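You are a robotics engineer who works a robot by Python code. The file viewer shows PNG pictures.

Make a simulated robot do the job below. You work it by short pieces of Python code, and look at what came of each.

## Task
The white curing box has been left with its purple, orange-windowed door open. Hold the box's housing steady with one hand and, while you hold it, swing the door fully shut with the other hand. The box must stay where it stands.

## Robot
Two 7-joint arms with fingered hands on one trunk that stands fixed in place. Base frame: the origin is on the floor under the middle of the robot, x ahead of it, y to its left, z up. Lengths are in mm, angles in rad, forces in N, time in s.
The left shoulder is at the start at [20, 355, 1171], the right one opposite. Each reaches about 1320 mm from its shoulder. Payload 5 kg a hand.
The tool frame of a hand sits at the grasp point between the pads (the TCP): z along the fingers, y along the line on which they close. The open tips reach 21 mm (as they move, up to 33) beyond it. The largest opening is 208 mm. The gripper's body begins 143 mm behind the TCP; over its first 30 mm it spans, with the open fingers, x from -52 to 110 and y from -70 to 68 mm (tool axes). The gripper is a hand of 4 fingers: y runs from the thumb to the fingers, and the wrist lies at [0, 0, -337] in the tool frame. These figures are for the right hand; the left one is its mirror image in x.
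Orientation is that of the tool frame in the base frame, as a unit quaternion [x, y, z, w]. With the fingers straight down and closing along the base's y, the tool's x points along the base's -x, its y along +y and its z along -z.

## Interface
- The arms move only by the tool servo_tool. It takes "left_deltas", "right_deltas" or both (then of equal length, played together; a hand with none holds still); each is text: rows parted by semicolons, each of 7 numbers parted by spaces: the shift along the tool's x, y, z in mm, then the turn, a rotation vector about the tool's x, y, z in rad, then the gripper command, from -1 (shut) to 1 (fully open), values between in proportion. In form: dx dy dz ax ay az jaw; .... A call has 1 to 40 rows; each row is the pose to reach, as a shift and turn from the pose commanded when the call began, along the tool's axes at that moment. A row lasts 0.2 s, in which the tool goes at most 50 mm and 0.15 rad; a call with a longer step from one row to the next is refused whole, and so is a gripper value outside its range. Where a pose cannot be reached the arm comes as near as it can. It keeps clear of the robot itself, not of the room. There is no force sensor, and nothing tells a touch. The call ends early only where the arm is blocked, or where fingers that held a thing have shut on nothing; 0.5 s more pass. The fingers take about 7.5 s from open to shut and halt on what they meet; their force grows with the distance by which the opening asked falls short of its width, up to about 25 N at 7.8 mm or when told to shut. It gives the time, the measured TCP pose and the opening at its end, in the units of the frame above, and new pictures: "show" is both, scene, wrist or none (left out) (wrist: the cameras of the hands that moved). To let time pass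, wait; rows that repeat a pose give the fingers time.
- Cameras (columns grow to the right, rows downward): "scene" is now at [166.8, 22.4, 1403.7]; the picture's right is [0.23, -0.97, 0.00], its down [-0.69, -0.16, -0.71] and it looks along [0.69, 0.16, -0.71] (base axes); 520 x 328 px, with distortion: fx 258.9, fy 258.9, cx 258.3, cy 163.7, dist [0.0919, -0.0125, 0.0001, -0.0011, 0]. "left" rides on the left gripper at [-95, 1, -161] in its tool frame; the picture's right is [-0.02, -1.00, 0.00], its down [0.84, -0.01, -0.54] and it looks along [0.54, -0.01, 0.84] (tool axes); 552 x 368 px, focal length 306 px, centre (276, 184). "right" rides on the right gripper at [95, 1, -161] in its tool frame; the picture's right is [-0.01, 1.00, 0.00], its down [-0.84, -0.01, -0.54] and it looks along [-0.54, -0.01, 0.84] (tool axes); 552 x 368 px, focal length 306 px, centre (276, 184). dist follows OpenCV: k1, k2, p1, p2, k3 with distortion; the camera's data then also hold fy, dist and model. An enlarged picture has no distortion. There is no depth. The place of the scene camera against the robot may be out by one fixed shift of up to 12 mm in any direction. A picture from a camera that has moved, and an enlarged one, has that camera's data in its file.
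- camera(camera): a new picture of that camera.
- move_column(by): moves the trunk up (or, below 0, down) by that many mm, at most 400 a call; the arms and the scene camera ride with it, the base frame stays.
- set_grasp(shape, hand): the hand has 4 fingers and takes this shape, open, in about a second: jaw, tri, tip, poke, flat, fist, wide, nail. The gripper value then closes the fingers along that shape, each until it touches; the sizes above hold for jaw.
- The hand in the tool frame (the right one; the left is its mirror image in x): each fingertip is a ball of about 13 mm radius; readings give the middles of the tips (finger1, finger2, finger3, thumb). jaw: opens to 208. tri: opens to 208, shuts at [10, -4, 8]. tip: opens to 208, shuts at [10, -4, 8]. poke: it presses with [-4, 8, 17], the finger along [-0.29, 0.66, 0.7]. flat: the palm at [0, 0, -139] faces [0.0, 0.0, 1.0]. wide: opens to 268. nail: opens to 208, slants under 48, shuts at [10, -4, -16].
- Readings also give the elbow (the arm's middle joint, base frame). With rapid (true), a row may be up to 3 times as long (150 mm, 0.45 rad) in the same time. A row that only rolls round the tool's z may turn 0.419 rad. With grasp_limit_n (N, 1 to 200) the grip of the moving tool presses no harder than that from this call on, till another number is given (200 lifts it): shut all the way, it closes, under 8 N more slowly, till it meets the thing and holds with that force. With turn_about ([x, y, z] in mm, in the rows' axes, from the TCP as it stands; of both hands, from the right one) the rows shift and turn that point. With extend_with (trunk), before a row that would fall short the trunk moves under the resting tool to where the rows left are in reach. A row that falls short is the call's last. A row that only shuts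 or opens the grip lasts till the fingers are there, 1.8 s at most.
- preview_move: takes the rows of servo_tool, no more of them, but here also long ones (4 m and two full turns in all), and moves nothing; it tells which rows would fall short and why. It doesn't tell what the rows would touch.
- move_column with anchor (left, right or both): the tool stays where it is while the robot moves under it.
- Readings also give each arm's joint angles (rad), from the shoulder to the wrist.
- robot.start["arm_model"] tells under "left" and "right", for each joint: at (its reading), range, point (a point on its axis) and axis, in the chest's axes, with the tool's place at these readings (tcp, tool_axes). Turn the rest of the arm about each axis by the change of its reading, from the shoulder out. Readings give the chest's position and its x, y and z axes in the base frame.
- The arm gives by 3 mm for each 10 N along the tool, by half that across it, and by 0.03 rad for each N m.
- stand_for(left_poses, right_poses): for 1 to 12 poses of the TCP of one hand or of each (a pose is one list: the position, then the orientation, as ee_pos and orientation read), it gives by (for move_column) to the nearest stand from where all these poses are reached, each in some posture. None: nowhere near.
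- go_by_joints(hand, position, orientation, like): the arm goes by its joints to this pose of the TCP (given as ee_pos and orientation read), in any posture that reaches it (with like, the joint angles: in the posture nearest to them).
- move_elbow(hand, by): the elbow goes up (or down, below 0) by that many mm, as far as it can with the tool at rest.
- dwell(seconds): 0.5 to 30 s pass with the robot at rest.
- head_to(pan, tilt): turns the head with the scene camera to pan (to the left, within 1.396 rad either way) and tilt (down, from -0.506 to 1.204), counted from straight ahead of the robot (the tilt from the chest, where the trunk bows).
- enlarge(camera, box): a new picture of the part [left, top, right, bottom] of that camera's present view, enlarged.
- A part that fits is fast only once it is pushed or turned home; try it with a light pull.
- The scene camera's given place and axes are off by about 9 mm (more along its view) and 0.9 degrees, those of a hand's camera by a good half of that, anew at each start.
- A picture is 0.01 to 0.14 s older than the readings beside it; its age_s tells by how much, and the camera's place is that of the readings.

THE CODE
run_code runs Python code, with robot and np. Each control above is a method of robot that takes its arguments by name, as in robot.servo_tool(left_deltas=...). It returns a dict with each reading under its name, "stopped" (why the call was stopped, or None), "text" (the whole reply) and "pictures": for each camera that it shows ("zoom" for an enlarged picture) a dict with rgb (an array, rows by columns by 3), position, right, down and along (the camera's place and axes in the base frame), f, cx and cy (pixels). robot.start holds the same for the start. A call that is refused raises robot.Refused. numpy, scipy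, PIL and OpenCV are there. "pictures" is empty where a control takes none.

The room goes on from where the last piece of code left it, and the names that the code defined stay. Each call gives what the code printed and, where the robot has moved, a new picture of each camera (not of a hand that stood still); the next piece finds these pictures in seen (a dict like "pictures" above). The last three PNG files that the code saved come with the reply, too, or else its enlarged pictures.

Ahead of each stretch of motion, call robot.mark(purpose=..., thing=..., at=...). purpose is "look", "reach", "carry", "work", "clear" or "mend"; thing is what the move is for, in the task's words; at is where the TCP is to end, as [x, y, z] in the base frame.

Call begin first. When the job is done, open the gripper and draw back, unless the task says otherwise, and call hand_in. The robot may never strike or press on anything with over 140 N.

Request:
begin()

```text
The code runs in /workdir/runs/start0.
t: 0.0
left_ee_pos: [581.6, 340.5, 966.8]
left_orientation: [-0.078, 0.997, 0.0, 0.0]
left_opening: 207.7
left_shape: jaw
left_fingertips: [[-29.1, 116.5, 8.1], [28.8, 117.1, 8.0], [29.1, -117.3, 7.4], [-29.0, -116.9, 8.4]]
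left_joint angles: [1.642, 0.93, -1.37, 2.04, -1.415, 1.78, -0.283]
left_elbow: [352.7, 741.7, 1201.1]
right_ee_pos: [747.5, -216.1, 985.7]
right_orientation: [-0.078, 0.997, 0.0, 0.001]
right_opening: 208.0
right_shape: jaw
right_fingertips: [[29.1, 115.4, 9.0], [-28.8, 115.8, 8.9], [-29.0, -115.9, 9.6], [29.4, -117.0, 8.0]]
right_joint angles: [1.562, 0.517, -1.25, 1.538, -1.592, 1.887, 2.429]
right_elbow: [478.1, -576.5, 1175.0]
trunk travel left (down, up): [-549.0, 72.0]
chest position: [0.9, -0.9, 1170.8]
chest axes: [[1.0, 0.0, -0.0016], [0.0, 1.0, 0.0], [0.0016, 0.0, 1.0]]
head pan, tilt: [0.229, 0.787]
at 0 s; pictures: scene, right, left
```

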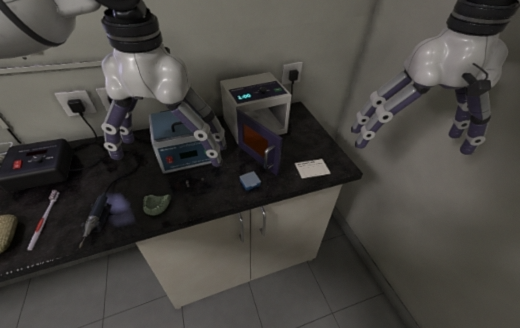

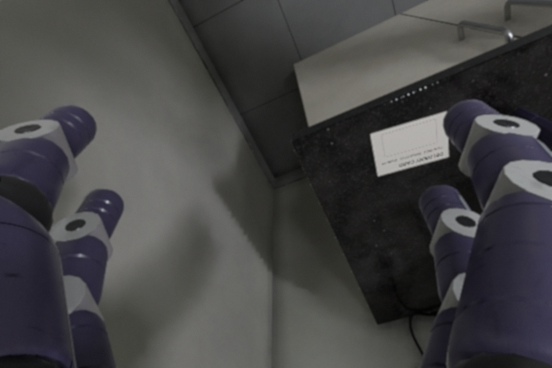

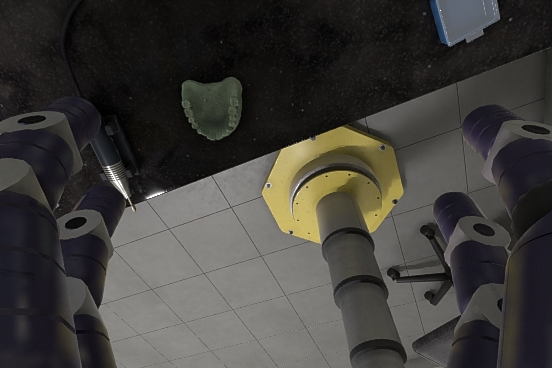

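```python
import json
from PIL import Image
s=robot.start
for k,v in s.items():
    if k not in('pictures','text'): print(k, v)
for c,p in s['pictures'].items():
    print(c,{k:v for k,v in p.items() if k!='rgb'})
z=robot.enlarge(camera='scene',box=[195,55,345,205])
p=z['pictures']['zoom']; print({k:v for k,v in p.items() if k!='rgb'}, p['rgb'].shape)
z0=p
z1=robot.enlarge(camera='scene',box=[130,30,390,240])['pictures']['zoom']
```

```text
stopped None
t 0.0
left_ee_pos [581.6, 340.5, 966.8]
left_orientation [-0.078, 0.997, 0.0, 0.0]
left_opening 207.7
left_shape jaw
left_fingertips [[-29.1, 116.5, 8.1], [28.8, 117.1, 8.0], [29.1, -117.3, 7.4], [-29.0, -116.9, 8.4]]
left_joint angles [1.642, 0.93, -1.37, 2.04, -1.415, 1.78, -0.283]
left_elbow [352.7, 741.7, 1201.1]
right_ee_pos [747.5, -216.1, 985.7]
right_orientation [-0.078, 0.997, 0.0, 0.001]
right_opening 208.0
right_shape jaw
right_fingertips [[29.1, 115.4, 9.0], [-28.8, 115.8, 8.9], [-29.0, -115.9, 9.6], [29.4, -117.0, 8.0]]
right_joint angles [1.562, 0.517, -1.25, 1.538, -1.592, 1.887, 2.429]
right_elbow [478.1, -576.5, 1175.0]
trunk travel left (down, up) [-549.0, 72.0]
chest position [0.9, -0.9, 1170.8]
chest axes [[1.0, 0.0, -0.0016], [0.0, 1.0, 0.0], [0.0016, 0.0, 1.0]]
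head pan, tilt [0.229, 0.787]
arm_model {'left': {'at': [1.64148, 0.92939, -1.37008, 2.03959, -1.41564, 1.77954, -0.28239], 'range': [[-1.15192, 2.96706], [-0.40143, 2.56563], [-2.56563, 2.56563], [0.03491, 2.51327], [-2.86234, 2.86234], [-2.00713, 2.00713], [-3.00197, 3.00197]], 'point': [[20.0, 268.6, 0.0], [20.0, 355.3, 0.0], [111.3, 477.8, 6.5], [352.8, 741.9, 31.0], [448.2, 625.4, 68.0], [581.4, 342.3, 134.5], [581.5, 342.3, 79.5]], 'axis': [[0.0, -1.0, 0.0], [-0.0706, 0.0, 0.9975], [-0.5968, -0.8013, -0.0423], [0.2286, -0.1193, -0.9662], [-0.4166, 0.885, -0.2079], [0.9047, 0.4261, 0.0014], [-0.0016, 0.0, 1.0]], 'slides': [False, False, False, False, False, False, False], 'tcp': [582.0, 342.3, -202.7], 'tool_axes': [[-0.9876, -0.1571, -0.0016], [-0.1571, 0.9876, -0.0003], [0.0016, 0.0, -1.0]]}, 'right': {'at': [1.5619, 0.51609, -1.24878, 1.53676, -1.59157, 1.88705, 2.43002], 'range': [[-1.15192, 2.96706], [-0.40143, 2.56563], [-2.56563, 2.56563], [0.03491, 2.51327], [-2.86234, 2.86234], [-2.00713, 2.00713], [-3.00197, 3.00197]], 'point': [[20.0, -268.6, 0.0], [20.0, -355.3, 0.0], [153.0, -430.8, -1.2], [480.8, -576.1, 7.6], [587.8, -473.9, 53.9], [747.8, -215.5, 153.6], [747.9, -215.5, 98.6]], 'axis': [[0.0, -1.0, 0.0], [-0.009, 0.0, -1.0], [0.8697, -0.4935, -0.0078], [-0.1476, -0.2752, 0.95], [0.5002, 0.8078, 0.3118], [-0.85, 0.5268, -0.0013], [0.0015, 0.0, -1.0]], 'slides': [False, False, False, False, False, False, False], 'tcp': [748.3, -215.5, -183.6], 'tool_axes': [[-0.9877, -0.1561, -0.0015], [-0.1561, 0.9877, -0.0002], [0.0015, 0.0, -1.0]]}}
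scene {'position': array([ 166.8,   22.4, 1403.7]), 'right': array([ 0.2273, -0.9738,  0.    ]), 'down': array([-0.69  , -0.1611, -0.7056]), 'along': array([ 0.6872,  0.1604, -0.7086]), 'f': 258.9, 'cx': 258.3, 'cy': 163.7, 'fy': 258.9, 'dist': array([ 0.0919, -0.0125,  0.0001, -0.0011,  0.    ]), 'model': 'radial', 'age_s': 0.041}
right {'position': array([ 652.8, -229.5, 1147.1]), 'right': array([-1.422e-01,  9.898e-01,  3.000e-04]), 'down': array([0.8344, 0.1197, 0.5381]), 'along': array([ 0.5326,  0.0767, -0.8429]), 'f': 305.6, 'cx': 276.0, 'cy': 184.0, 'age_s': 0.042}
left {'position': array([ 674.9,  357.2, 1127.4]), 'right': array([ 1.716e-01, -9.852e-01,  1.000e-04]), 'down': array([-0.8301, -0.1445,  0.5386]), 'along': array([-0.5306, -0.0925, -0.8426]), 'f': 305.6, 'cx': 276.0, 'cy': 184.0, 'age_s': 0.025}
{'position': array([ 166.8,   22.4, 1403.7]), 'right': array([ 0.2273, -0.9738,  0.    ]), 'down': array([-0.69  , -0.1611, -0.7056]), 'along': array([ 0.6872,  0.1604, -0.7086]), 'f': 571.8, 'cx': 234.5, 'cy': 236.3, 'age_s': 0.041} (327, 520, 3)
at 0 s; pictures: 002_zoom.png, 003_zoom.png
```

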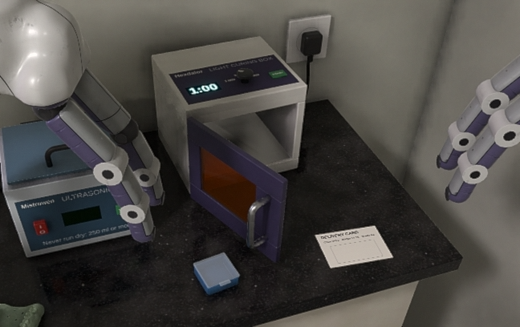

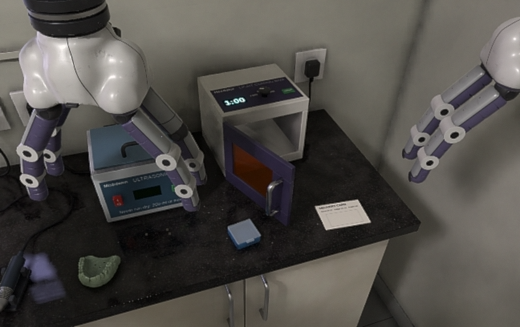

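```python
import cv2
def save(p,name,sc=2,gamma=0.7):
    a=p['rgb'].astype(float)/255
    a=(a**gamma*255).astype(np.uint8)
    Image.fromarray(a).resize((a.shape[1]*sc,a.shape[0]*sc),Image.BICUBIC).save(name)
def zoom(cam,box):
    return robot.enlarge(camera=cam,box=box)['pictures']['zoom']
za=zoom('scene',[208,62,304,122]); save(za,'za.png')
zb=zoom('scene',[205,105,325,180]); save(zb,'zb.png')
zr=zoom('right',[276,30,552,214]); save(zr,'zr.png')
for p in (za,zb,zr): print({k:v for k,v in p.items() if k!='rgb'}, p['rgb'].shape)
```

```text
{'position': array([ 166.8,   22.4, 1403.7]), 'right': array([ 0.2273, -0.9738,  0.    ]), 'down': array([-0.69  , -0.1611, -0.7056]), 'along': array([ 0.6872,  0.1604, -0.7086]), 'f': 1411.2, 'cx': 272.2, 'cy': 550.1, 'age_s': 0.041} (327, 520, 3)
{'position': array([ 166.8,   22.4, 1403.7]), 'right': array([ 0.2273, -0.9738,  0.    ]), 'down': array([-0.69  , -0.1611, -0.7056]), 'along': array([ 0.6872,  0.1604, -0.7086]), 'f': 1128.0, 'cx': 230.9, 'cy': 255.4, 'age_s': 0.041} (327, 520, 3)
{'position': array([ 652.8, -229.5, 1147.1]), 'right': array([-1.422e-01,  9.898e-01,  3.000e-04]), 'down': array([0.8344, 0.1197, 0.5381]), 'along': array([ 0.5326,  0.0767, -0.8429]), 'f': 611.2, 'cx': 0.0, 'cy': 308.0, 'age_s': 0.042} (368, 552, 3)
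at 0 s; pictures: za.png, zb.png, zr.png
```

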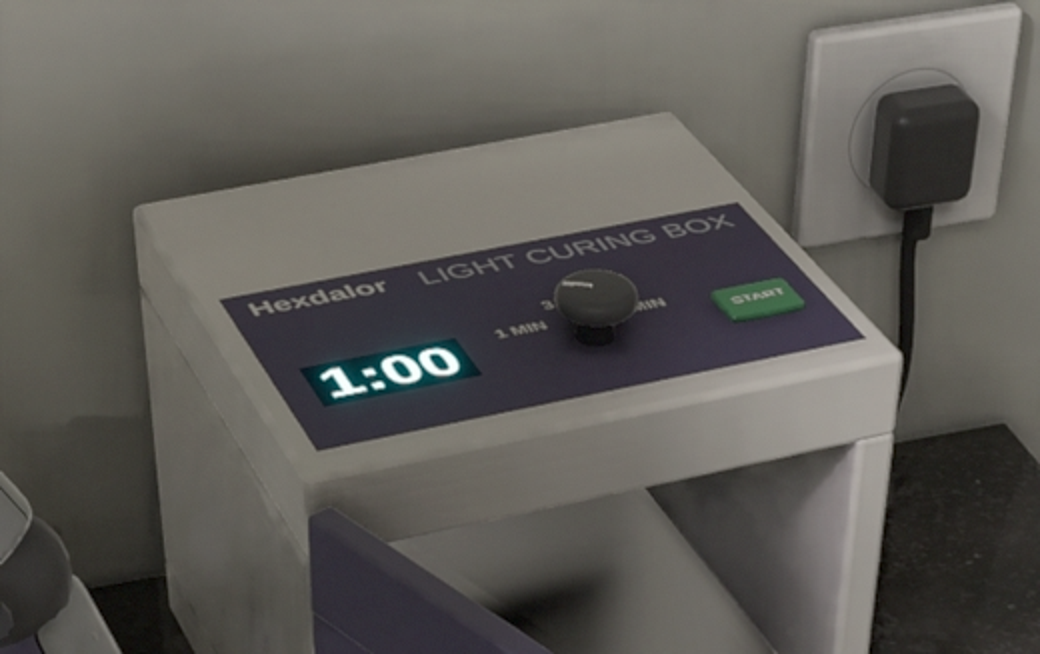

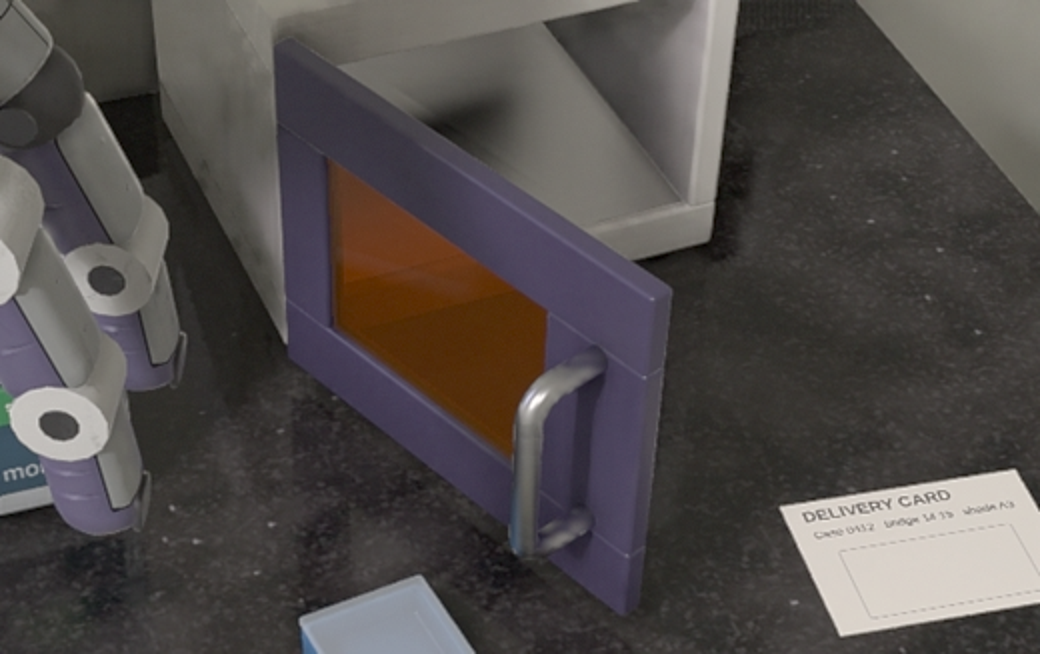

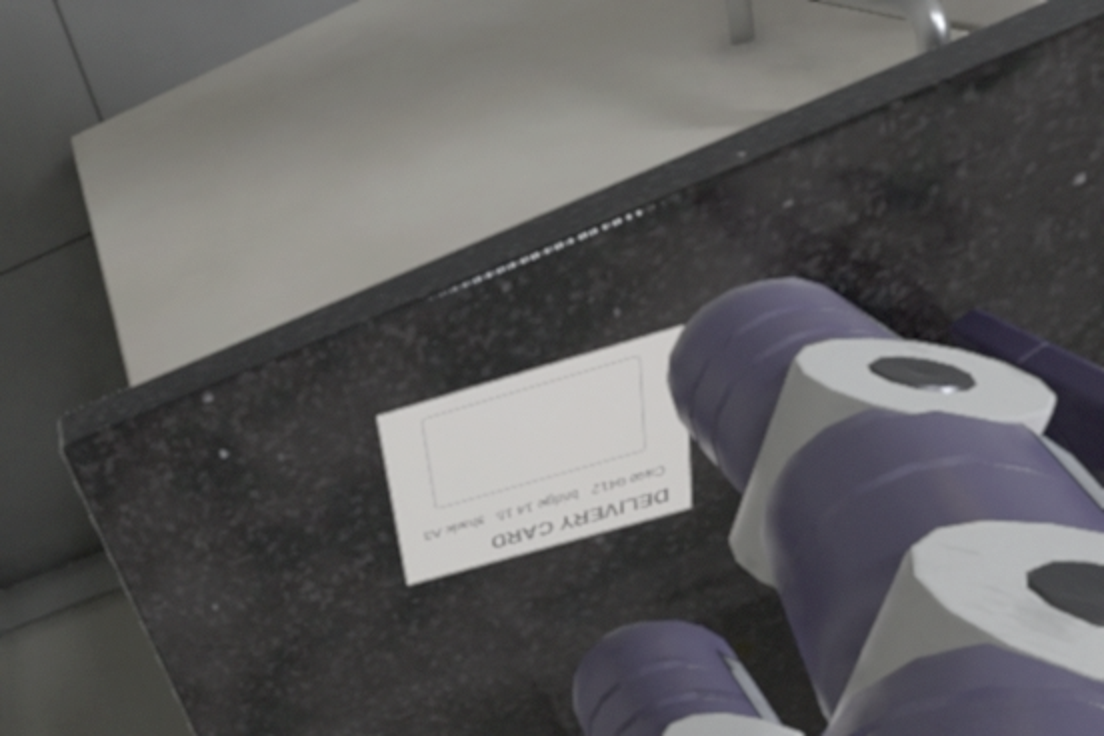

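```python
def ray(p,u,v,sc=1):
    u=(u+0.5)/sc-0.5; v=(v+0.5)/sc-0.5
    if 'dist' in p:
        K=np.array([[p['f'],0,p['cx']],[0,p['fy'],p['cy']],[0,0,1]])
        x,y=cv2.undistortPoints(np.array([[[u,v]]],float),K,np.array(p['dist']))[0,0]
    else:
        x=(u-p['cx'])/p['f']; y=(v-p['cy'])/p['f']
    d=p['along']+x*p['right']+y*p['down']
    return np.array(p['position'],float), d/np.linalg.norm(d)
def tri(*rs):
    A=np.zeros((3,3));b=np.zeros(3)
    for o,d in rs:
        M=np.eye(3)-np.outer(d,d);A+=M;b+=M@o
    X=np.linalg.solve(A,b)
    return X.round(1),[round(float(np.linalg.norm(np.cross(X-o,d))),1) for o,d in rs]
def onz(r,z):
    o,d=r; return (o+d*(z-o[2])/d[2]).round(1)
def proj(p,X,sc=1):
    X=np.array(X,float)-p['position']
    x=X@p['right']/(X@p['along']); y=X@p['down']/(X@p['along'])
    if 'dist' in p:
        k1,k2,p1,p2,k3=p['dist'];r2=x*x+y*y;f=1+k1*r2+k2*r2*r2
        x,y=x*f+2*p1*x*y+p2*(r2+2*x*x),y*f+p1*(r2+2*y*y)+2*p2*x*y
    return np.array([(p['cx']+p['f']*x+0.5)*sc-0.5,(p['cy']+p['f']*y+0.5)*sc-0.5])
print(tri(ray(zb,780,506,2),ray(zr,692,508,2)))
print(tri(ray(zb,1016,470,2),ray(zr,408,586,2)))
print(tri(ray(z0,393,257),ray(zr,377,415,2)))
print(tri(ray(z0,463,257),ray(zr,62,452,2)))
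print('back corner',tri(ray(za,1003,424,2),ray(s['pictures']['right'],378,323)))
print('door bottom',tri(ray(zb,640,603,2),ray(zr,972,312,2)))
zl=zoom('left',[380,0,552,115]); save(zl,'zl.png')
zc=zoom('scene',[130,160,280,254]); save(zc,'zc.png')
zr2=zoom('right',[330,200,552,348]); save(zr2,'zr2.png')
```

```text
(array([817.8,  42.7, 762.8]), [2.1, 2.1])
(array([861.9, -47.7, 762.8]), [0.8, 0.8])
(array([798.8, -79.1, 762.6]), [1.3, 1.3])
(array([ 827.3, -183.1,  760.1]), [0.3, 0.3])
back corner (array([1215.2,   70.2,  763.1]), [4.2, 4.2])
door bottom (array([734.2,  85.5, 781.9]), [3.2, 3.2])
at 0 s; pictures: zl.png, zc.png, zr2.png
```

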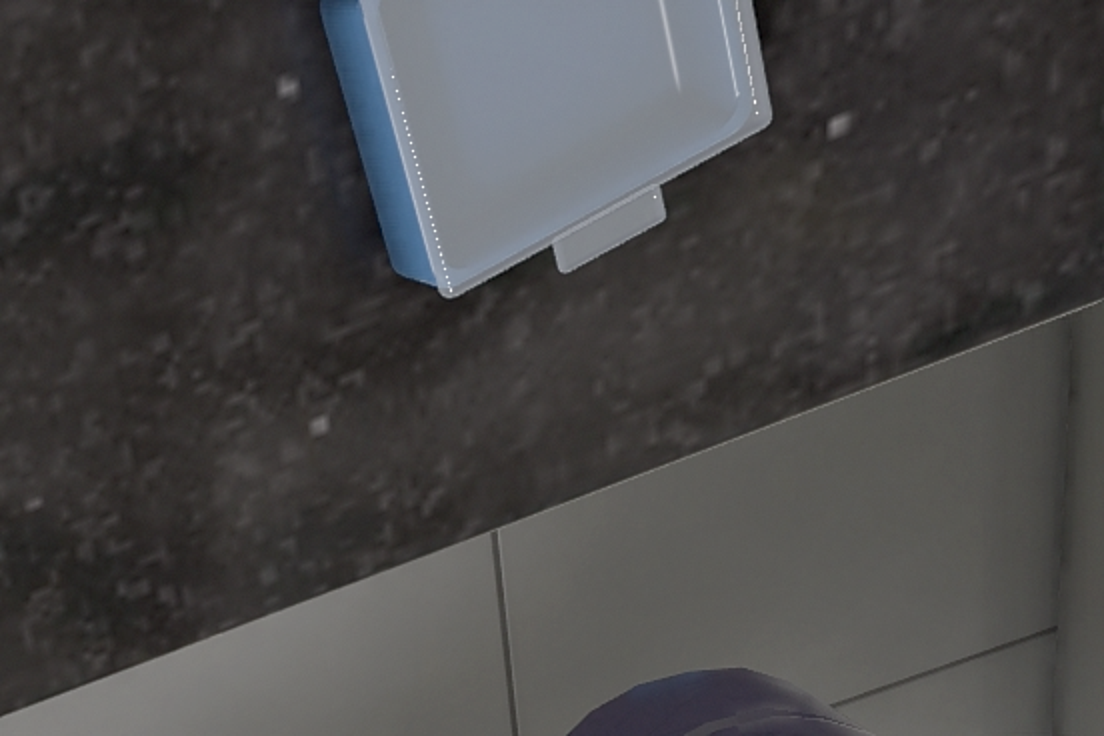

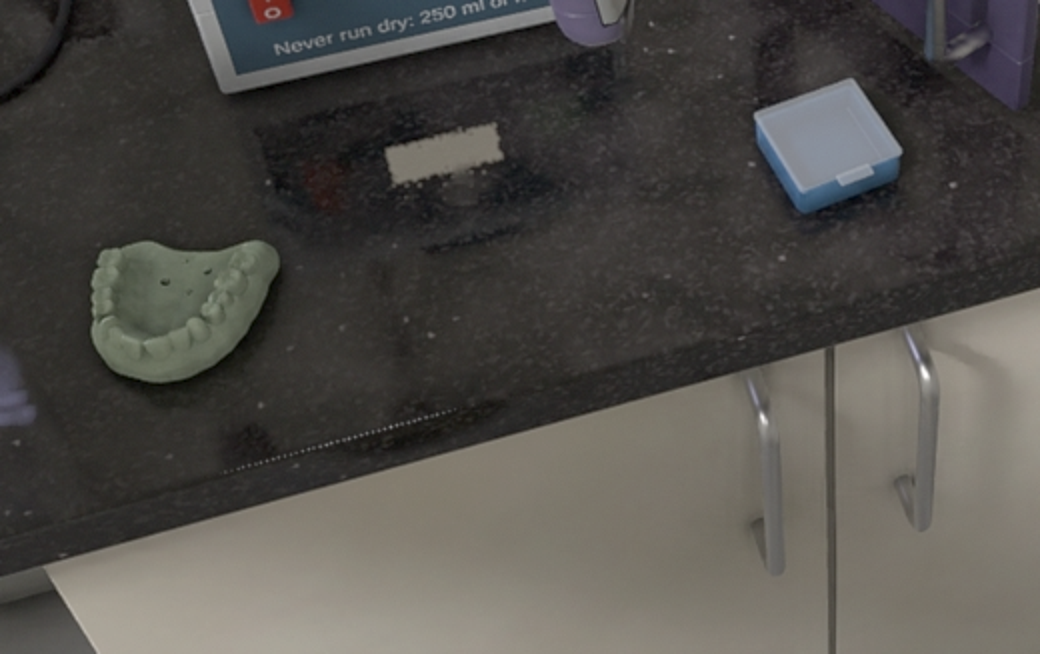

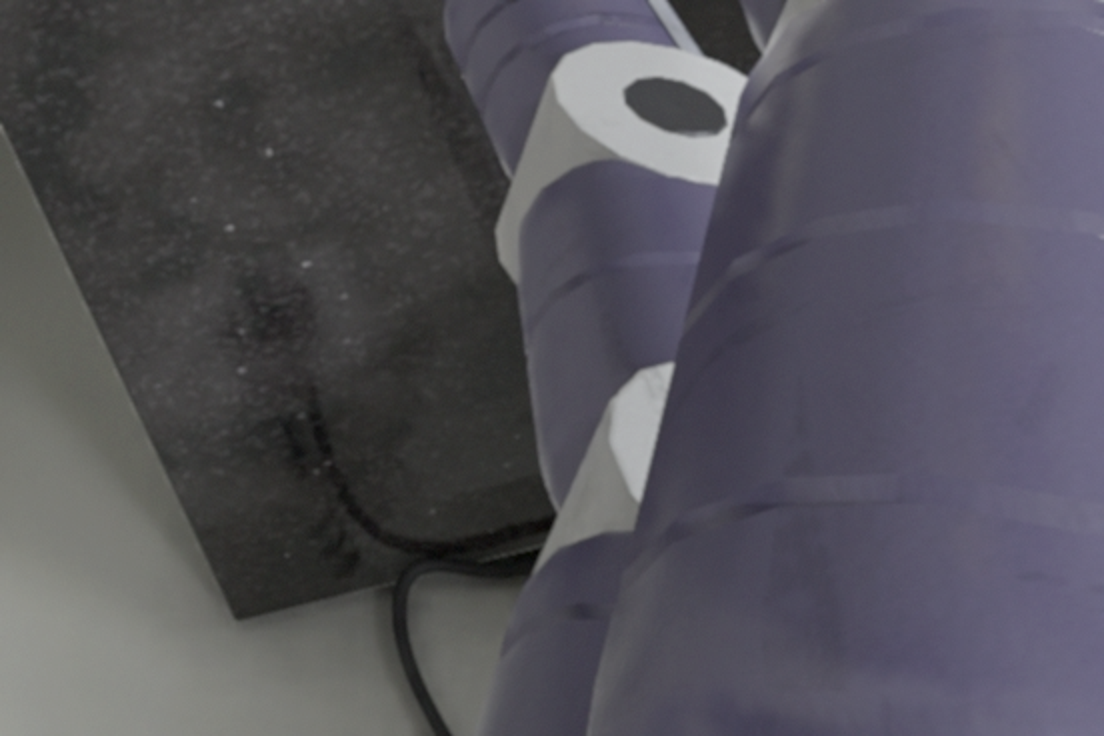

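```python
print('blue',tri(ray(zc,802,193,2),ray(zl,447,297,2)),tri(ray(zc,902,152,2),ray(zl,772,122,2)))
from scipy.optimize import least_squares
ZB=764
for n,uv in dict(FR=(711,241),FL=(288,345),BL=(163,118)).items(): print(n,onz(ray(zb,*uv,2),ZB))
def boxpt(q,a,b,z):
    # origin front-left; a along the front to the right, b to the back
    th=q[2]; eb=np.array([np.cos(th),np.sin(th),0]); ea=np.array([np.sin(th),-np.cos(th),0])
    return np.array([q[0],q[1],z])+a*ea+b*eb
def res(q):
    W,D,H=q[3:6]
    obs=[(zb,(711,241),(W,0,ZB)),(zb,(288,345),(0,0,ZB)),(zb,(163,118),(0,D,ZB)),
         (za,(133,207),(0,D,H)),(za,(672,111),(W,D,H)),(za,(903,354),(W,0,H)),(za,(305,485),(0,0,H))]
    return np.concatenate([proj(p,boxpt(q,*abz),2)-uv for p,uv,abz in obs])
r=least_squares(res,[850,250,0.55,200,170,930]); q=r.x; print(q.round(3),r.fun.round(1))
H=q[5]
def tobox(X):
    th=q[2]; eb=np.array([np.cos(th),np.sin(th),0]); ea=np.array([np.sin(th),-np.cos(th),0])
    d=np.array(X)-[q[0],q[1],0]; return np.array([d@ea,d@eb,d[2]]).round(1)
for n,uv in dict(pBL=(220,299),pBR=(739,203),pFR=(865,337),pFL=(318,450),knobbase=(596,335),start=(758,303)).items(): print(n,tobox(onz(ray(za,*uv,2),H)))
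for n,uv in dict(dfree_out=(626,615),dfree_in=(640,603),dhinge_out=(289,358)).items(): print(n,[tobox(onz(ray(zb,*uv,2),z)) for z in (766,772,780)])
for n,uv in dict(tfree_out=(655,300),tfree_in=(672,288),thinge_out=(275,45),thinge_in=(292,38)).items(): print(n,[tobox(onz(ray(zb,*uv,2),z)) for z in (H-20,H-10,H-5)])
for X in ([1215.2,70.2,763.1],[827.3,-183.1,760],[581.6, 340.5, 966.8],[747.5, -216.1, 985.7],[20,355,1171],[20,-355,1171]): print(tobox(X))
print('wall left',tobox(onz(ray(za,100,586,2),762)))
print('us FL',tobox(onz(ray(zc,224,94,2),762)))
```

```text
blue (array([656.1, 174.1, 787.7]), [0.3, 0.3]) (array([688. , 136.9, 788.6]), [0.1, 0.1])
FR [981.7  96.6 764. ]
FL [868.8 263.5 764. ]
BL [1016.   369.4  764. ]
[8.66833e+02 2.61736e+02 6.11000e-01 2.03240e+02 1.84683e+02 9.29308e+02] [ 3.4 -1.9  2.8  3.5  5.  -2.1 -0.5  2.7 -1.2 -2.  -2.   0.1 -4.  -0.7]
pBL [ 10.1 115.1 929.3]
pBR [196.8 110.9 929.3]
pFR [197.2  13.9 929.3]
pFL [ 10.9  16.2 929.3]
knobbase [116.6  47.5 929.3]
start [174.   46.5 929.3]
dfree_out [array([  68.2, -196.3,  766. ]), array([  65.6, -201.2,  772. ]), array([  62.2, -207.6,  780. ])]
dfree_in [array([  75.8, -192.7,  766. ]), array([  73.1, -197.6,  772. ]), array([  69.6, -204. ,  780. ])]
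dhinge_out [array([ -3.4,  -7.8, 766. ]), array([ -5.3, -14.4, 772. ]), array([ -7.8, -23.3, 780. ])]
tfree_out [array([  76.8, -183.9,  909.3]), array([  71. , -194.5,  919.3]), array([  68.2, -199.8,  924.3])]
tfree_in [array([  84.9, -180.2,  909.3]), array([  79. , -191. ,  919.3]), array([  76.1, -196.3,  924.3])]
thinge_out [array([  5.6,  11.2, 909.3]), array([  1.3,  -3.4, 919.3]), array([-8.000e-01, -1.070e+01,  9.243e+02])]
thinge_in [array([ 13.3,  13.4, 909.3]), array([  8.9,  -1.3, 919.3]), array([  6.7,  -8.6, 924.3])]
[356.7 175.6 763.1]
[ 341.8 -287.5  760. ]
[-228.1 -188.5  966.8]
[ 323.  -371.8  985.7]
[-562.  -640.3 1171. ]
[   19.6 -1047.4  1171. ]
wall left [-23.3 211.6 762. ]
us FL [-278.8  -41.9  762. ]
at 0 s; pictures: none, as the robot has not moved
```

```python
zh=zoom('scene',[85,55,265,175]); save(zh,'zh.png')
robot.mark(purpose='look',thing='space above the curing box',at=[581.6,340.5,966.8])
r=robot.head_to(pan=0.229,tilt=0.47)
print(r['text'])
sc1=r['pictures']['scene']; save(sc1,'sc1.png')
print({k:v for k,v in sc1.items() if k!='rgb'})
```

```text
t: 1.2
left_ee_pos: [581.6, 340.5, 966.7]
left_orientation: [-0.078, 0.997, 0.0, 0.0]
left_opening: 207.7
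left_shape: jaw
left_fingertips: [[-29.1, 116.5, 8.1], [28.8, 117.1, 8.0], [29.1, -117.3, 7.4], [-29.0, -116.9, 8.4]]
left_joint angles: [1.642, 0.93, -1.37, 2.04, -1.415, 1.78, -0.283]
left_elbow: [352.7, 741.7, 1201.1]
right_ee_pos: [747.6, -216.1, 985.7]
right_orientation: [-0.078, 0.997, 0.0, 0.001]
right_opening: 208.0
right_shape: jaw
right_fingertips: [[29.1, 115.4, 9.0], [-28.8, 115.8, 8.9], [-29.0, -115.9, 9.6], [29.4, -117.0, 8.0]]
right_joint angles: [1.562, 0.517, -1.25, 1.538, -1.592, 1.887, 2.429]
right_elbow: [478.1, -576.5, 1175.0]
trunk travel left (down, up): [-549.0, 72.0]
chest position: [0.9, -0.9, 1170.8]
chest axes: [[1.0, 0.0, -0.0017], [0.0, 1.0, 0.0], [0.0017, 0.0, 1.0]]
head pan, tilt: [0.229, 0.469]
{'position': array([ 181.4,   25.8, 1437.7]), 'right': array([ 0.2273, -0.9738,  0.    ]), 'down': array([-0.4406, -0.1028, -0.8918]), 'along': array([ 0.8685,  0.2027, -0.4524]), 'f': 258.9, 'cx': 258.3, 'cy': 163.7, 'fy': 258.9, 'dist': array([ 0.0919, -0.0125,  0.0001, -0.0011,  0.    ]), 'model': 'radial', 'age_s': 0.045}
at 1 s; pictures: scene, zh.png, sc1.png
```

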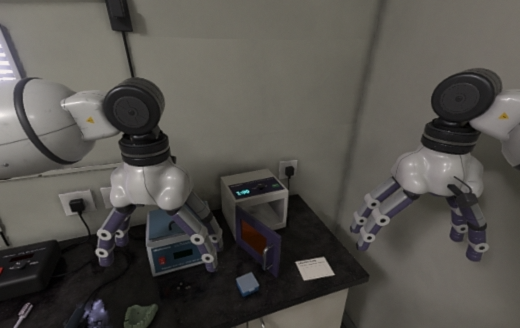

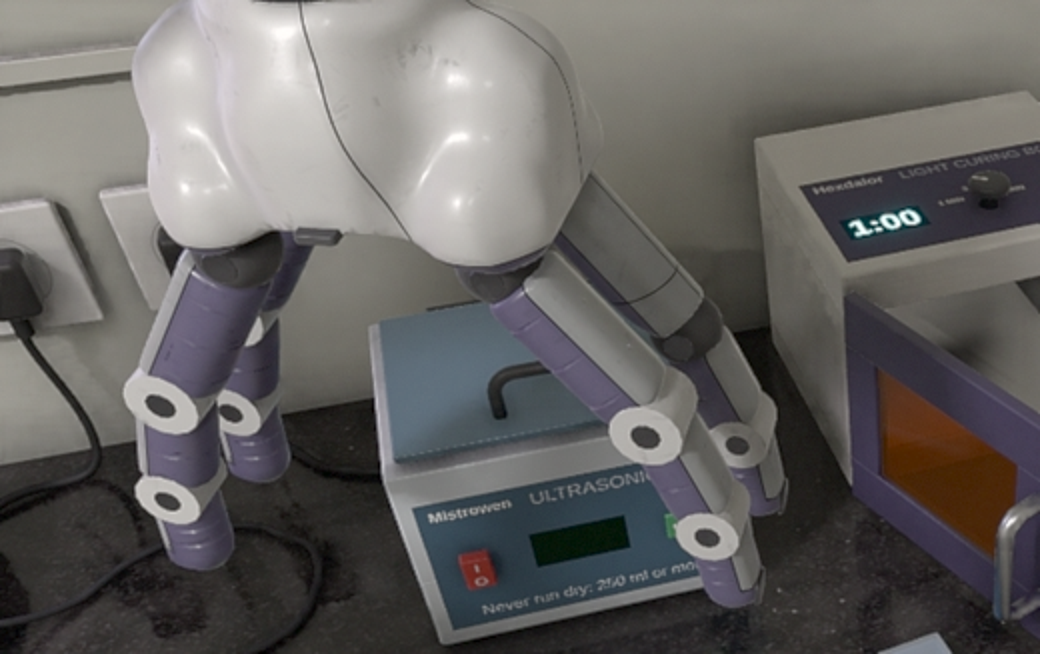

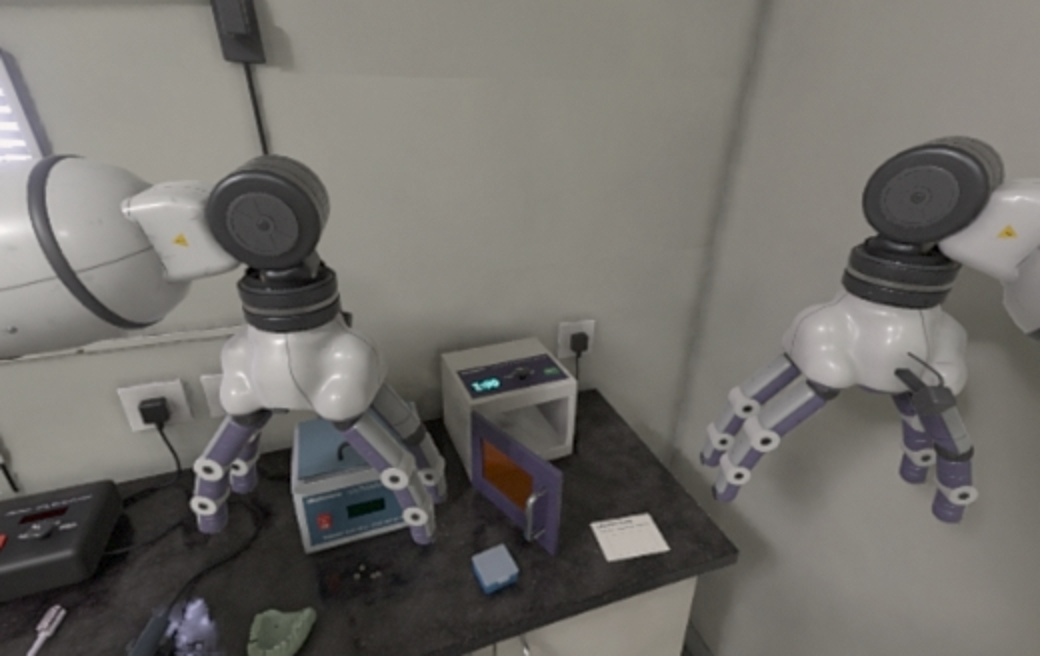

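```python
from scipy.spatial.transform import Rotation as Rot, Slerp
st=r
def pose(st,h): return np.array(st[h+'_ee_pos'],float), Rot.from_quat(st[h+'_orientation'])
PL,RL=pose(st,'left'); PR,RR=pose(st,'right')
def ontoolx(rr,P,R,x):
    o,d=rr; o=R.inv().apply(o-P); d=R.inv().apply(d); return (o+d*(x-o[0])/d[0]).round(1)
for n,uv,x in [('pip',(646,436),45),('dip',(706,537),45),('tip',(730,582),29),('mcp',(500,272),35),('pip2',(160,405),45),('dip2',(168,501),45),('tip2',(200,545),29),('mcp2',(232,255),35)]:
    print(n,ontoolx(ray(zh,*uv,2),PL,RL,x))
def onb(rr,b):
    o,d=rr; th=q[2]; eb=np.array([np.cos(th),np.sin(th),0])
    t=(b-(o-[q[0],q[1],0])@eb)/(d@eb); return tobox(o+t*d)
print('plug',[onb(ray(za,925,150,2),b) for b in (160,180,200)])
print('US FL bottom',tobox(onz(ray(zh,442,643,2),762)))
print('US FL top',onb(ray(zh,385,490,2),-42))
print('US back',[tobox(onz(ray(zh,370,327,2),z)) for z in (870,885)],[tobox(onz(ray(sc1,413,403,2),z)) for z in (870,885)])
print('US FR',tobox(onz(ray(sc1,434,524,2),762)))
# handle: assume bar 35 mm out of the door's outer face
hin=np.array([0.,-10]); dd=np.array([67,-189.]); dd/=np.linalg.norm(dd); nn=np.array([dd[1],-dd[0]])
print(dd,nn,np.degrees(np.arctan2(-dd[1],dd[0])))
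def ondoor(rr,off):
    o,d=rr; ob=tobox(o); db=(tobox(o+1000*d)-ob)/1000
    t=(off-(ob[:2]-hin)@nn)/(db[:2]@nn); X=ob+t*db
    return round((X[:2]-hin)@dd,1), round(X[2],1)
print('handle feet',ondoor(ray(zb,595,360,2),0),ondoor(ray(zb,580,520,2),0))
for off in (25,30,35,40): print(off,ondoor(ray(zb,528,410,2),off),ondoor(ray(zb,522,540,2),off))
print('window',ondoor(ray(zb,326,155,2),0),ondoor(ray(zb,547,310,2),0),ondoor(ray(zb,333,330,2),0))
print('corners',ondoor(ray(zb,275,45,2),0),ondoor(ray(zb,655,300,2),0),ondoor(ray(zb,626,615,2),0),ondoor(ray(zb,289,358,2),0))
zd=zoom('scene',[205,160,315,285]); save(zd,'zd.png')
ze=zoom('scene',[340,130,520,275]); save(ze,'ze.png')
```

```text
pip [ 45.  -99.1 -95.1]
dip [  45.  -115.4  -44.2]
tip [  29.  -117.4   -3.1]
mcp [  35.   -54.5 -158.4]
pip2 [ 45.   88.9 -99.2]
dip2 [ 45.  106.1 -49.2]
tip2 [ 29.  115.7  -8.9]
mcp2 [  35.    42.  -160.9]
plug [array([296.7, 160. , 907.5]), array([308.3, 180. , 896.1]), array([319.8, 200. , 884.7])]
US FL bottom [-279.2  -39.1  762. ]
US FL top [-278.4  -42.   887.6]
US back [array([-272.7,  149.6,  870. ]), array([-270.8,  125.4,  885. ])] [array([-80.3, 125.5, 870. ]), array([-83.4, 103.8, 885. ])]
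US FR [-94.3 -68.7 762. ]
[ 0.33412407 -0.9425291 ] [-0.9425291  -0.33412407] 70.4807179477895
handle feet (np.float64(176.4), np.float64(881.8)) (np.float64(173.3), np.float64(799.8))
25 (np.float64(169.4), np.float64(868.4)) (np.float64(168.2), np.float64(802.1))
30 (np.float64(174.7), np.float64(875.1)) (np.float64(173.5), np.float64(809.6))
35 (np.float64(179.9), np.float64(881.7)) (np.float64(178.7), np.float64(817.1))
40 (np.float64(185.2), np.float64(888.4)) (np.float64(184.0), np.float64(824.5))
window (np.float64(27.3), np.float64(887.7)) (np.float64(151.6), np.float64(888.9)) (np.float64(25.9), np.float64(799.0))
corners (np.float64(-1.0), np.float64(923.2)) (np.float64(202.5), np.float64(925.3)) (np.float64(200.3), np.float64(769.0)) (np.float64(-6.6), np.float64(762.3))
at 1 s; pictures: zd.png, ze.png
```

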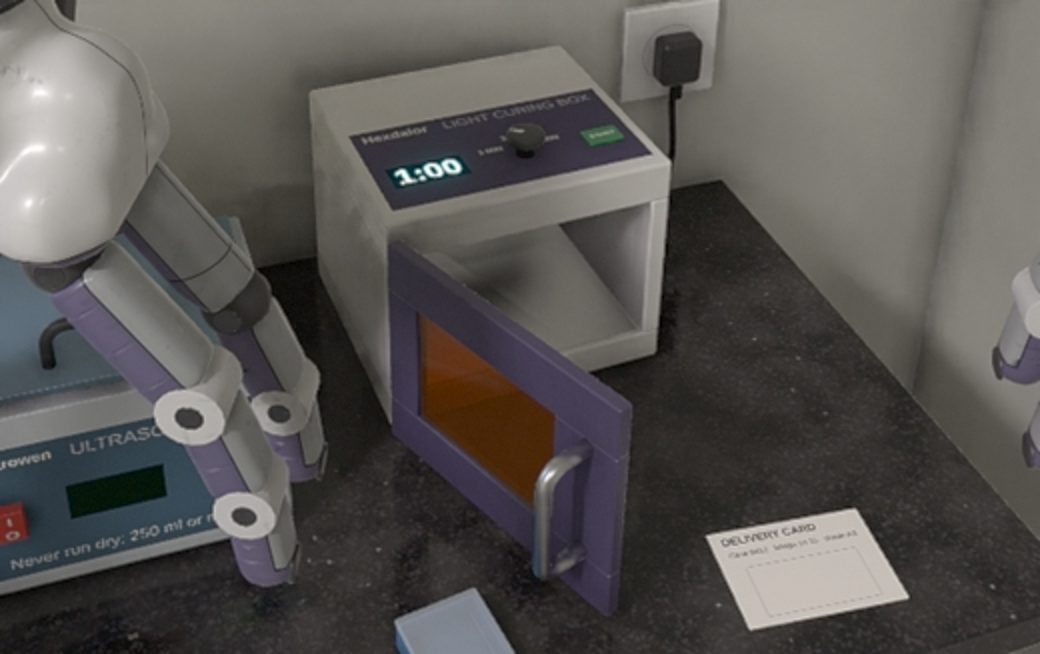

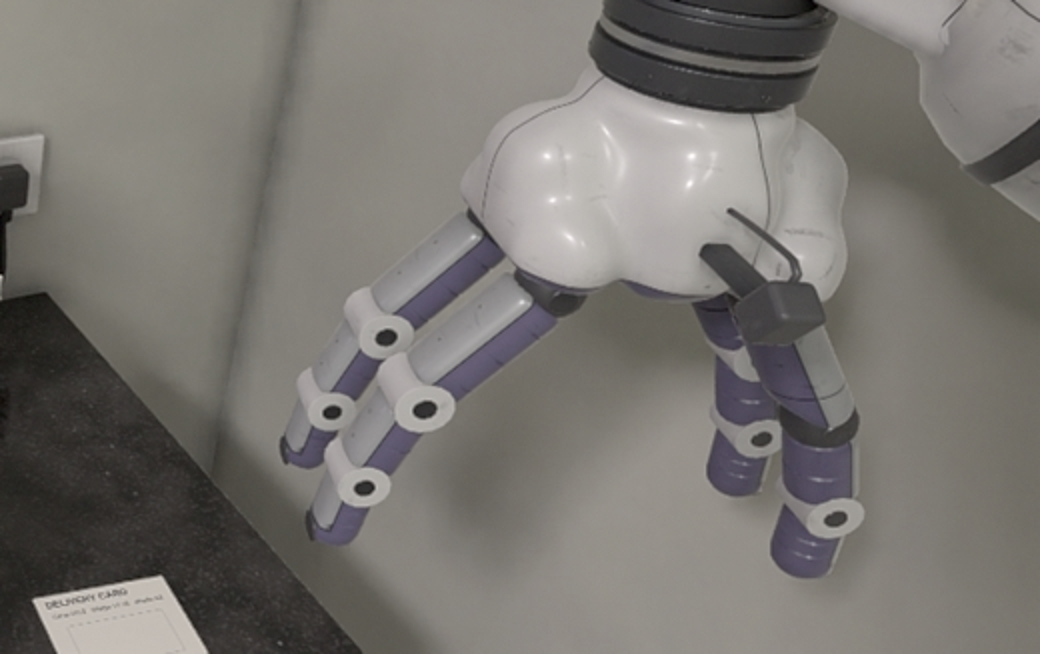

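```python
def ori(yaw,tilt):
    z=np.array([np.sin(tilt)*np.cos(yaw),np.sin(tilt)*np.sin(yaw),-np.cos(tilt)]); y=np.array([-np.sin(yaw),np.cos(yaw),0])
    return Rot.from_matrix(np.c_[np.cross(y,z),y,z])
def rows(P0,R0,path,jaw):
    if np.isscalar(jaw): jaw=[jaw]*len(path)
    out=[]
    for (P,R),j in zip(path,jaw):
        d=R0.inv().apply(P-P0); a=(R0.inv()*R).as_rotvec()
        out.append(' '.join('%.2f'%x for x in d)+' '+' '.join('%.4f'%x for x in a)+' %.3f'%j)
    return '; '.join(out)
def bez(pts,t):
    pts=[np.array(p,float) for p in pts]
    while len(pts)>1: pts=[a*(1-t)+b*t for a,b in zip(pts[:-1],pts[1:])]
    return pts[0]
def ease(t): return 0.7*(0.5-0.5*np.cos(np.pi*t))+0.3*t
def curve(pts,R0,R1,n):
    sl=Slerp([0,1],Rot.concatenate([R0,R1]))
    return [(bez(pts,ease(i/n)),sl(min(1,ease(i/n)))) for i in range(1,n+1)]
def steps(P0,R0,path):
    pp=[(P0,R0)]+path
    return max(np.linalg.norm(b[0]-a[0]) for a,b in zip(pp,pp[1:])), max((a[1].inv()*b[1]).magnitude() for a,b in zip(pp,pp[1:]))
B=lambda a,b,z: boxpt(q,a,b,z)
TL=np.radians(24); RLg=ori(0.60,TL); PLg=B(101.5,112,909); PLpre=PLg-RLg.apply([0,0,105])
TR=np.radians(50)
TIPS=np.array([[29,13,8],[-29,13,8],[-29,-13,8],[29,-13,8.]])
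def pushpose(phi,rad,yaw,gap=0,zc=905):
    R=ori(yaw,TR)
    d=B(np.cos(phi),-np.sin(phi),0)-B(0,0,0); n=B(-np.sin(phi),-np.cos(phi),0)-B(0,0,0)
    T=R.apply(TIPS); up=T[1:3].mean(0)
    P=B(hin[0],hin[1],zc)+d*rad-up
    P=P+n*(13+gap-min((P+T-B(hin[0],hin[1],zc))@n))
    return P,R
phi0=np.radians(70.5)
Pc,Rc=pushpose(phi0,112,0.0)
PRpre=B(-35,-200,925)
print(tobox(Pc))
N=20
pathL=curve([PL,PL+[60,-10,70],PLpre+[-90,10,30],PLpre],RL,RLg,N)
pathR=curve([PR,B(170,-385,985),B(-40,-340,960),PRpre],RR,Rc,N)
print(steps(PL,RL,pathL),steps(PR,RR,pathR))
for a,b in zip(pathL,pathR): print(tobox(a[0]),tobox(b[0]))
arc=[pushpose(phi0*(1-t),112+10*t,0.6*t) for t in np.linspace(0,1,8)]
pv=robot.preview_move(left_deltas=rows(PL,RL,pathL+[(PLg,RLg)]*9,1),right_deltas=rows(PR,RR,pathR+[pathR[-1]]+arc,-1))
print(pv['text'])
```

```text
[   3.8 -142.7  887.9]
(np.float64(36.048862954369895), 0.042403454355160866) (np.float64(33.063622001923065), 0.06163765689036898)
[-225.4 -185.9  970.7] [ 314.2 -372.4  985.6]
[-220.9 -181.7  976.1] [ 301.1 -373.2  985.4]
[-213.9 -175.6  982.7] [ 283.9 -373.8  985. ]
[-203.7 -167.4  990. ] [ 262.6 -373.9  984.3]
[-190.  -156.7  997.4] [ 237.7 -373.1  983.1]
[-172.3 -143.4 1004.6] [ 209.6 -371.   981.4]
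[-150.9 -127.6 1011.1] [ 179.2 -367.2  979.1]
[-126.2 -109.5 1016.6] [ 147.4 -361.5  976.1]
[ -98.8  -89.7 1020.7] [ 115.5 -353.6  972.4]
[ -70.   -68.8 1023.3] [  84.8 -343.3  968.2]
[ -40.9  -47.6 1024.5] [  56.3 -330.9  963.5]
[ -12.8  -26.7 1024.3] [  31.1 -316.4  958.4]
[  13.1   -7.  1023. ] [  10.1 -300.3  953.1]
[  36.    10.9 1020.8] [  -6.6 -283.2  947.8]
[  55.4   26.7 1018. ] [ -18.9 -265.8  942.6]
[  70.9   40.  1014.9] [ -27.1 -248.8  937.8]
[  82.9   50.8 1011.8] [ -31.9 -233.   933.5]
[  91.5   59.2 1009. ] [ -34.3 -219.2  929.9]
[  97.4   65.3 1006.6] [ -35.1 -208.   927. ]
[ 101.    69.3 1004.9] [ -35. -200.  925.]
right hand would fall short: row 11, 12, 13, 14, 15, 16 (row 11: joint 6, 7 at its end (1 is at the shoulder); short by 11.0 mm and 0.017 rad; another posture of the arm reaches the last pose; with extend_with the robot looks for a place from which the rows are in reach)
left fingertips at the last pose, as now bent (base frame): [[976.0, 359.0, 914.0], [932.0, 329.0, 891.0], [1064.0, 136.0, 891.0], [1108.0, 166.0, 914.0]]
right fingertips at the last pose, as now bent (base frame): [[822.0, 224.0, 860.0], [853.0, 245.0, 905.0], [984.0, 54.0, 905.0], [954.0, 32.0, 861.0]]
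at 1 s; pictures: scene
```

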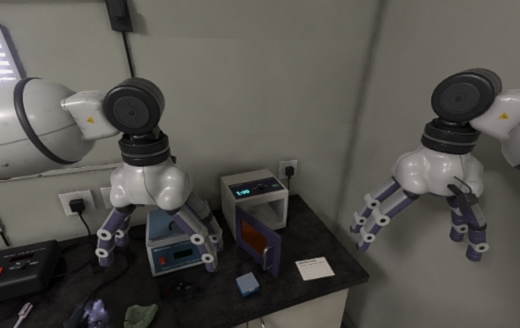

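```python
AM=s['arm_model']; CH=np.array(s['chest position']); CA=np.array(s['chest axes'])
def fk(h,qj):
    m=AM[h]; R=np.eye(3); t=np.zeros(3); pts=[]
    for i in range(7):
        p=np.array(m['point'][i]); a=np.array(m['axis'][i]); a=a/np.linalg.norm(a)
        pts.append(R@p+t)
        Ri=Rot.from_rotvec(a*(qj[i]-m['at'][i])).as_matrix()
        t=t+R@(p-Ri@p); R=R@Ri
    P=R@np.array(m['tcp'])+t; Rt=R@np.array(m['tool_axes']).T
    return CH+CA.T@P, Rot.from_matrix(CA.T@Rt), [CH+CA.T@p for p in pts]
def ik(h,P,R,q0):
    def f(x):
        p,r,_=fk(h,x); return np.r_[p-P,300*(r*R.inv()).as_rotvec(),2*(x-q0)]
    r=least_squares(f,q0); return r.x
def trace(h,path,q0,pr=True):
    x=np.array(q0,float); out=[]
    for P,R in path:
        x=ik(h,P,R,x); p,r,pts=fk(h,x); out.append((x,pts))
        if pr: print(x.round(2),'elb',pts[3].round(),'wr',pts[5].round(),round(np.linalg.norm(p-P),1))
    return out
print('R');tr=trace('right',pathR[1::2]+arc,st['right_joint angles'])
print('L');tl=trace('left',pathL[1::2]+[(PLg,RLg)],st['left_joint angles'])
```

```text
R
[ 1.56  0.52 -1.25  1.62 -1.61  1.87  2.5 ] elb [ 481. -580. 1175.] wr [ 719. -200. 1322.] 0.0
[ 1.55  0.51 -1.25  1.73 -1.65  1.84  2.62] elb [ 482. -576. 1173.] wr [ 673. -170. 1319.] 0.0
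[ 1.55  0.48 -1.26  1.85 -1.71  1.81  2.77] elb [ 490. -560. 1171.] wr [ 614. -127. 1311.] 0.0
[ 1.55  0.4  -1.29  1.95 -1.81  1.8   2.94] elb [ 504. -524. 1170.] wr [ 550.  -72. 1296.] 0.0
[ 1.55  0.3  -1.34  2.   -1.94  1.81  3.1 ] elb [ 519. -470. 1171.] wr [ 491.  -10. 1274.] 0.0
[ 1.56  0.18 -1.41  2.   -2.08  1.82  3.22] elb [ 529. -409. 1171.] wr [ 447.   49. 1244.] 0.0
[ 1.56  0.07 -1.48  1.96 -2.2   1.82  3.3 ] elb [ 532. -356. 1170.] wr [ 422.  101. 1212.] 0.0
[ 1.56 -0.   -1.54  1.9  -2.31  1.81  3.34] elb [ 531. -318. 1168.] wr [ 415.  139. 1182.] 0.0
[ 1.56 -0.05 -1.59  1.84 -2.39  1.79  3.36] elb [ 528. -296. 1166.] wr [ 418.  163. 1157.] 0.0
[ 1.56 -0.07 -1.62  1.8  -2.43  1.77  3.37] elb [ 527. -284. 1164.] wr [ 425.  176. 1142.] 0.0
[ 1.53 -0.05 -1.66  1.66 -2.48  1.63  3.3 ] elb [ 527. -292. 1147.] wr [ 494.  177. 1105.] 0.0
[ 1.54  0.02 -1.67  1.71 -2.49  1.54  3.24] elb [ 531. -331. 1151.] wr [ 510.  138. 1105.] 0.0
[ 1.55  0.09 -1.67  1.74 -2.49  1.44  3.16] elb [ 532. -367. 1153.] wr [ 531.  102. 1105.] 0.0
[ 1.55  0.16 -1.68  1.74 -2.49  1.32  3.07] elb [ 530. -399. 1155.] wr [ 557.   70. 1105.] 0.0
[ 1.55  0.2  -1.68  1.73 -2.47  1.2   2.97] elb [ 527. -423. 1157.] wr [ 586.   42. 1105.] 0.0
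[ 1.56  0.24 -1.68  1.69 -2.43  1.08  2.86] elb [ 525. -440. 1159.] wr [ 617.   19. 1105.] 0.0
[ 1.56  0.26 -1.69  1.63 -2.38  0.96  2.73] elb [ 523. -449. 1161.] wr [6.500e+02 1.000e+00 1.105e+03] 0.0
[ 1.57  0.26 -1.69  1.56 -2.29  0.85  2.59] elb [ 523. -451. 1163.] wr [ 684.  -11. 1105.] 0.0
L
[ 1.65  0.91 -1.37  2.03 -1.43  1.79 -0.26] elb [ 359.  736. 1206.] wr [ 585.  336. 1313.] 0.0
[ 1.68  0.88 -1.37  1.99 -1.45  1.8  -0.24] elb [ 371.  724. 1214.] wr [ 596.  326. 1327.] 0.0
[ 1.7   0.82 -1.38  1.92 -1.49  1.8  -0.21] elb [ 391.  703. 1224.] wr [ 620.  307. 1340.] 0.0
[ 1.72  0.74 -1.4   1.8  -1.56  1.8  -0.19] elb [ 418.  669. 1235.] wr [ 659.  280. 1350.] 0.0
[ 1.73  0.63 -1.43  1.65 -1.64  1.78 -0.19] elb [ 448.  625. 1244.] wr [ 708.  247. 1353.] 0.0
[ 1.74  0.52 -1.46  1.48 -1.71  1.75 -0.2 ] elb [ 475.  575. 1251.] wr [ 760.  213. 1349.] 0.0
[ 1.74  0.42 -1.49  1.32 -1.78  1.71 -0.21] elb [ 495.  527. 1253.] wr [ 805.  183. 1341.] 0.0
[ 1.74  0.34 -1.52  1.18 -1.83  1.67 -0.22] elb [ 507.  488. 1253.] wr [ 839.  161. 1330.] 0.0
[ 1.73  0.29 -1.54  1.1  -1.87  1.64 -0.21] elb [ 514.  462. 1250.] wr [ 859.  148. 1320.] 0.0
[ 1.73  0.26 -1.55  1.05 -1.89  1.62 -0.21] elb [ 517.  450. 1248.] wr [ 868.  141. 1313.] 0.0
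[ 1.63  0.25 -1.58  0.96 -1.93  1.5  -0.25] elb [ 523.  444. 1199.] wr [ 904.  165. 1217.] 0.0
at 1 s; pictures: none, as the robot has not moved
```

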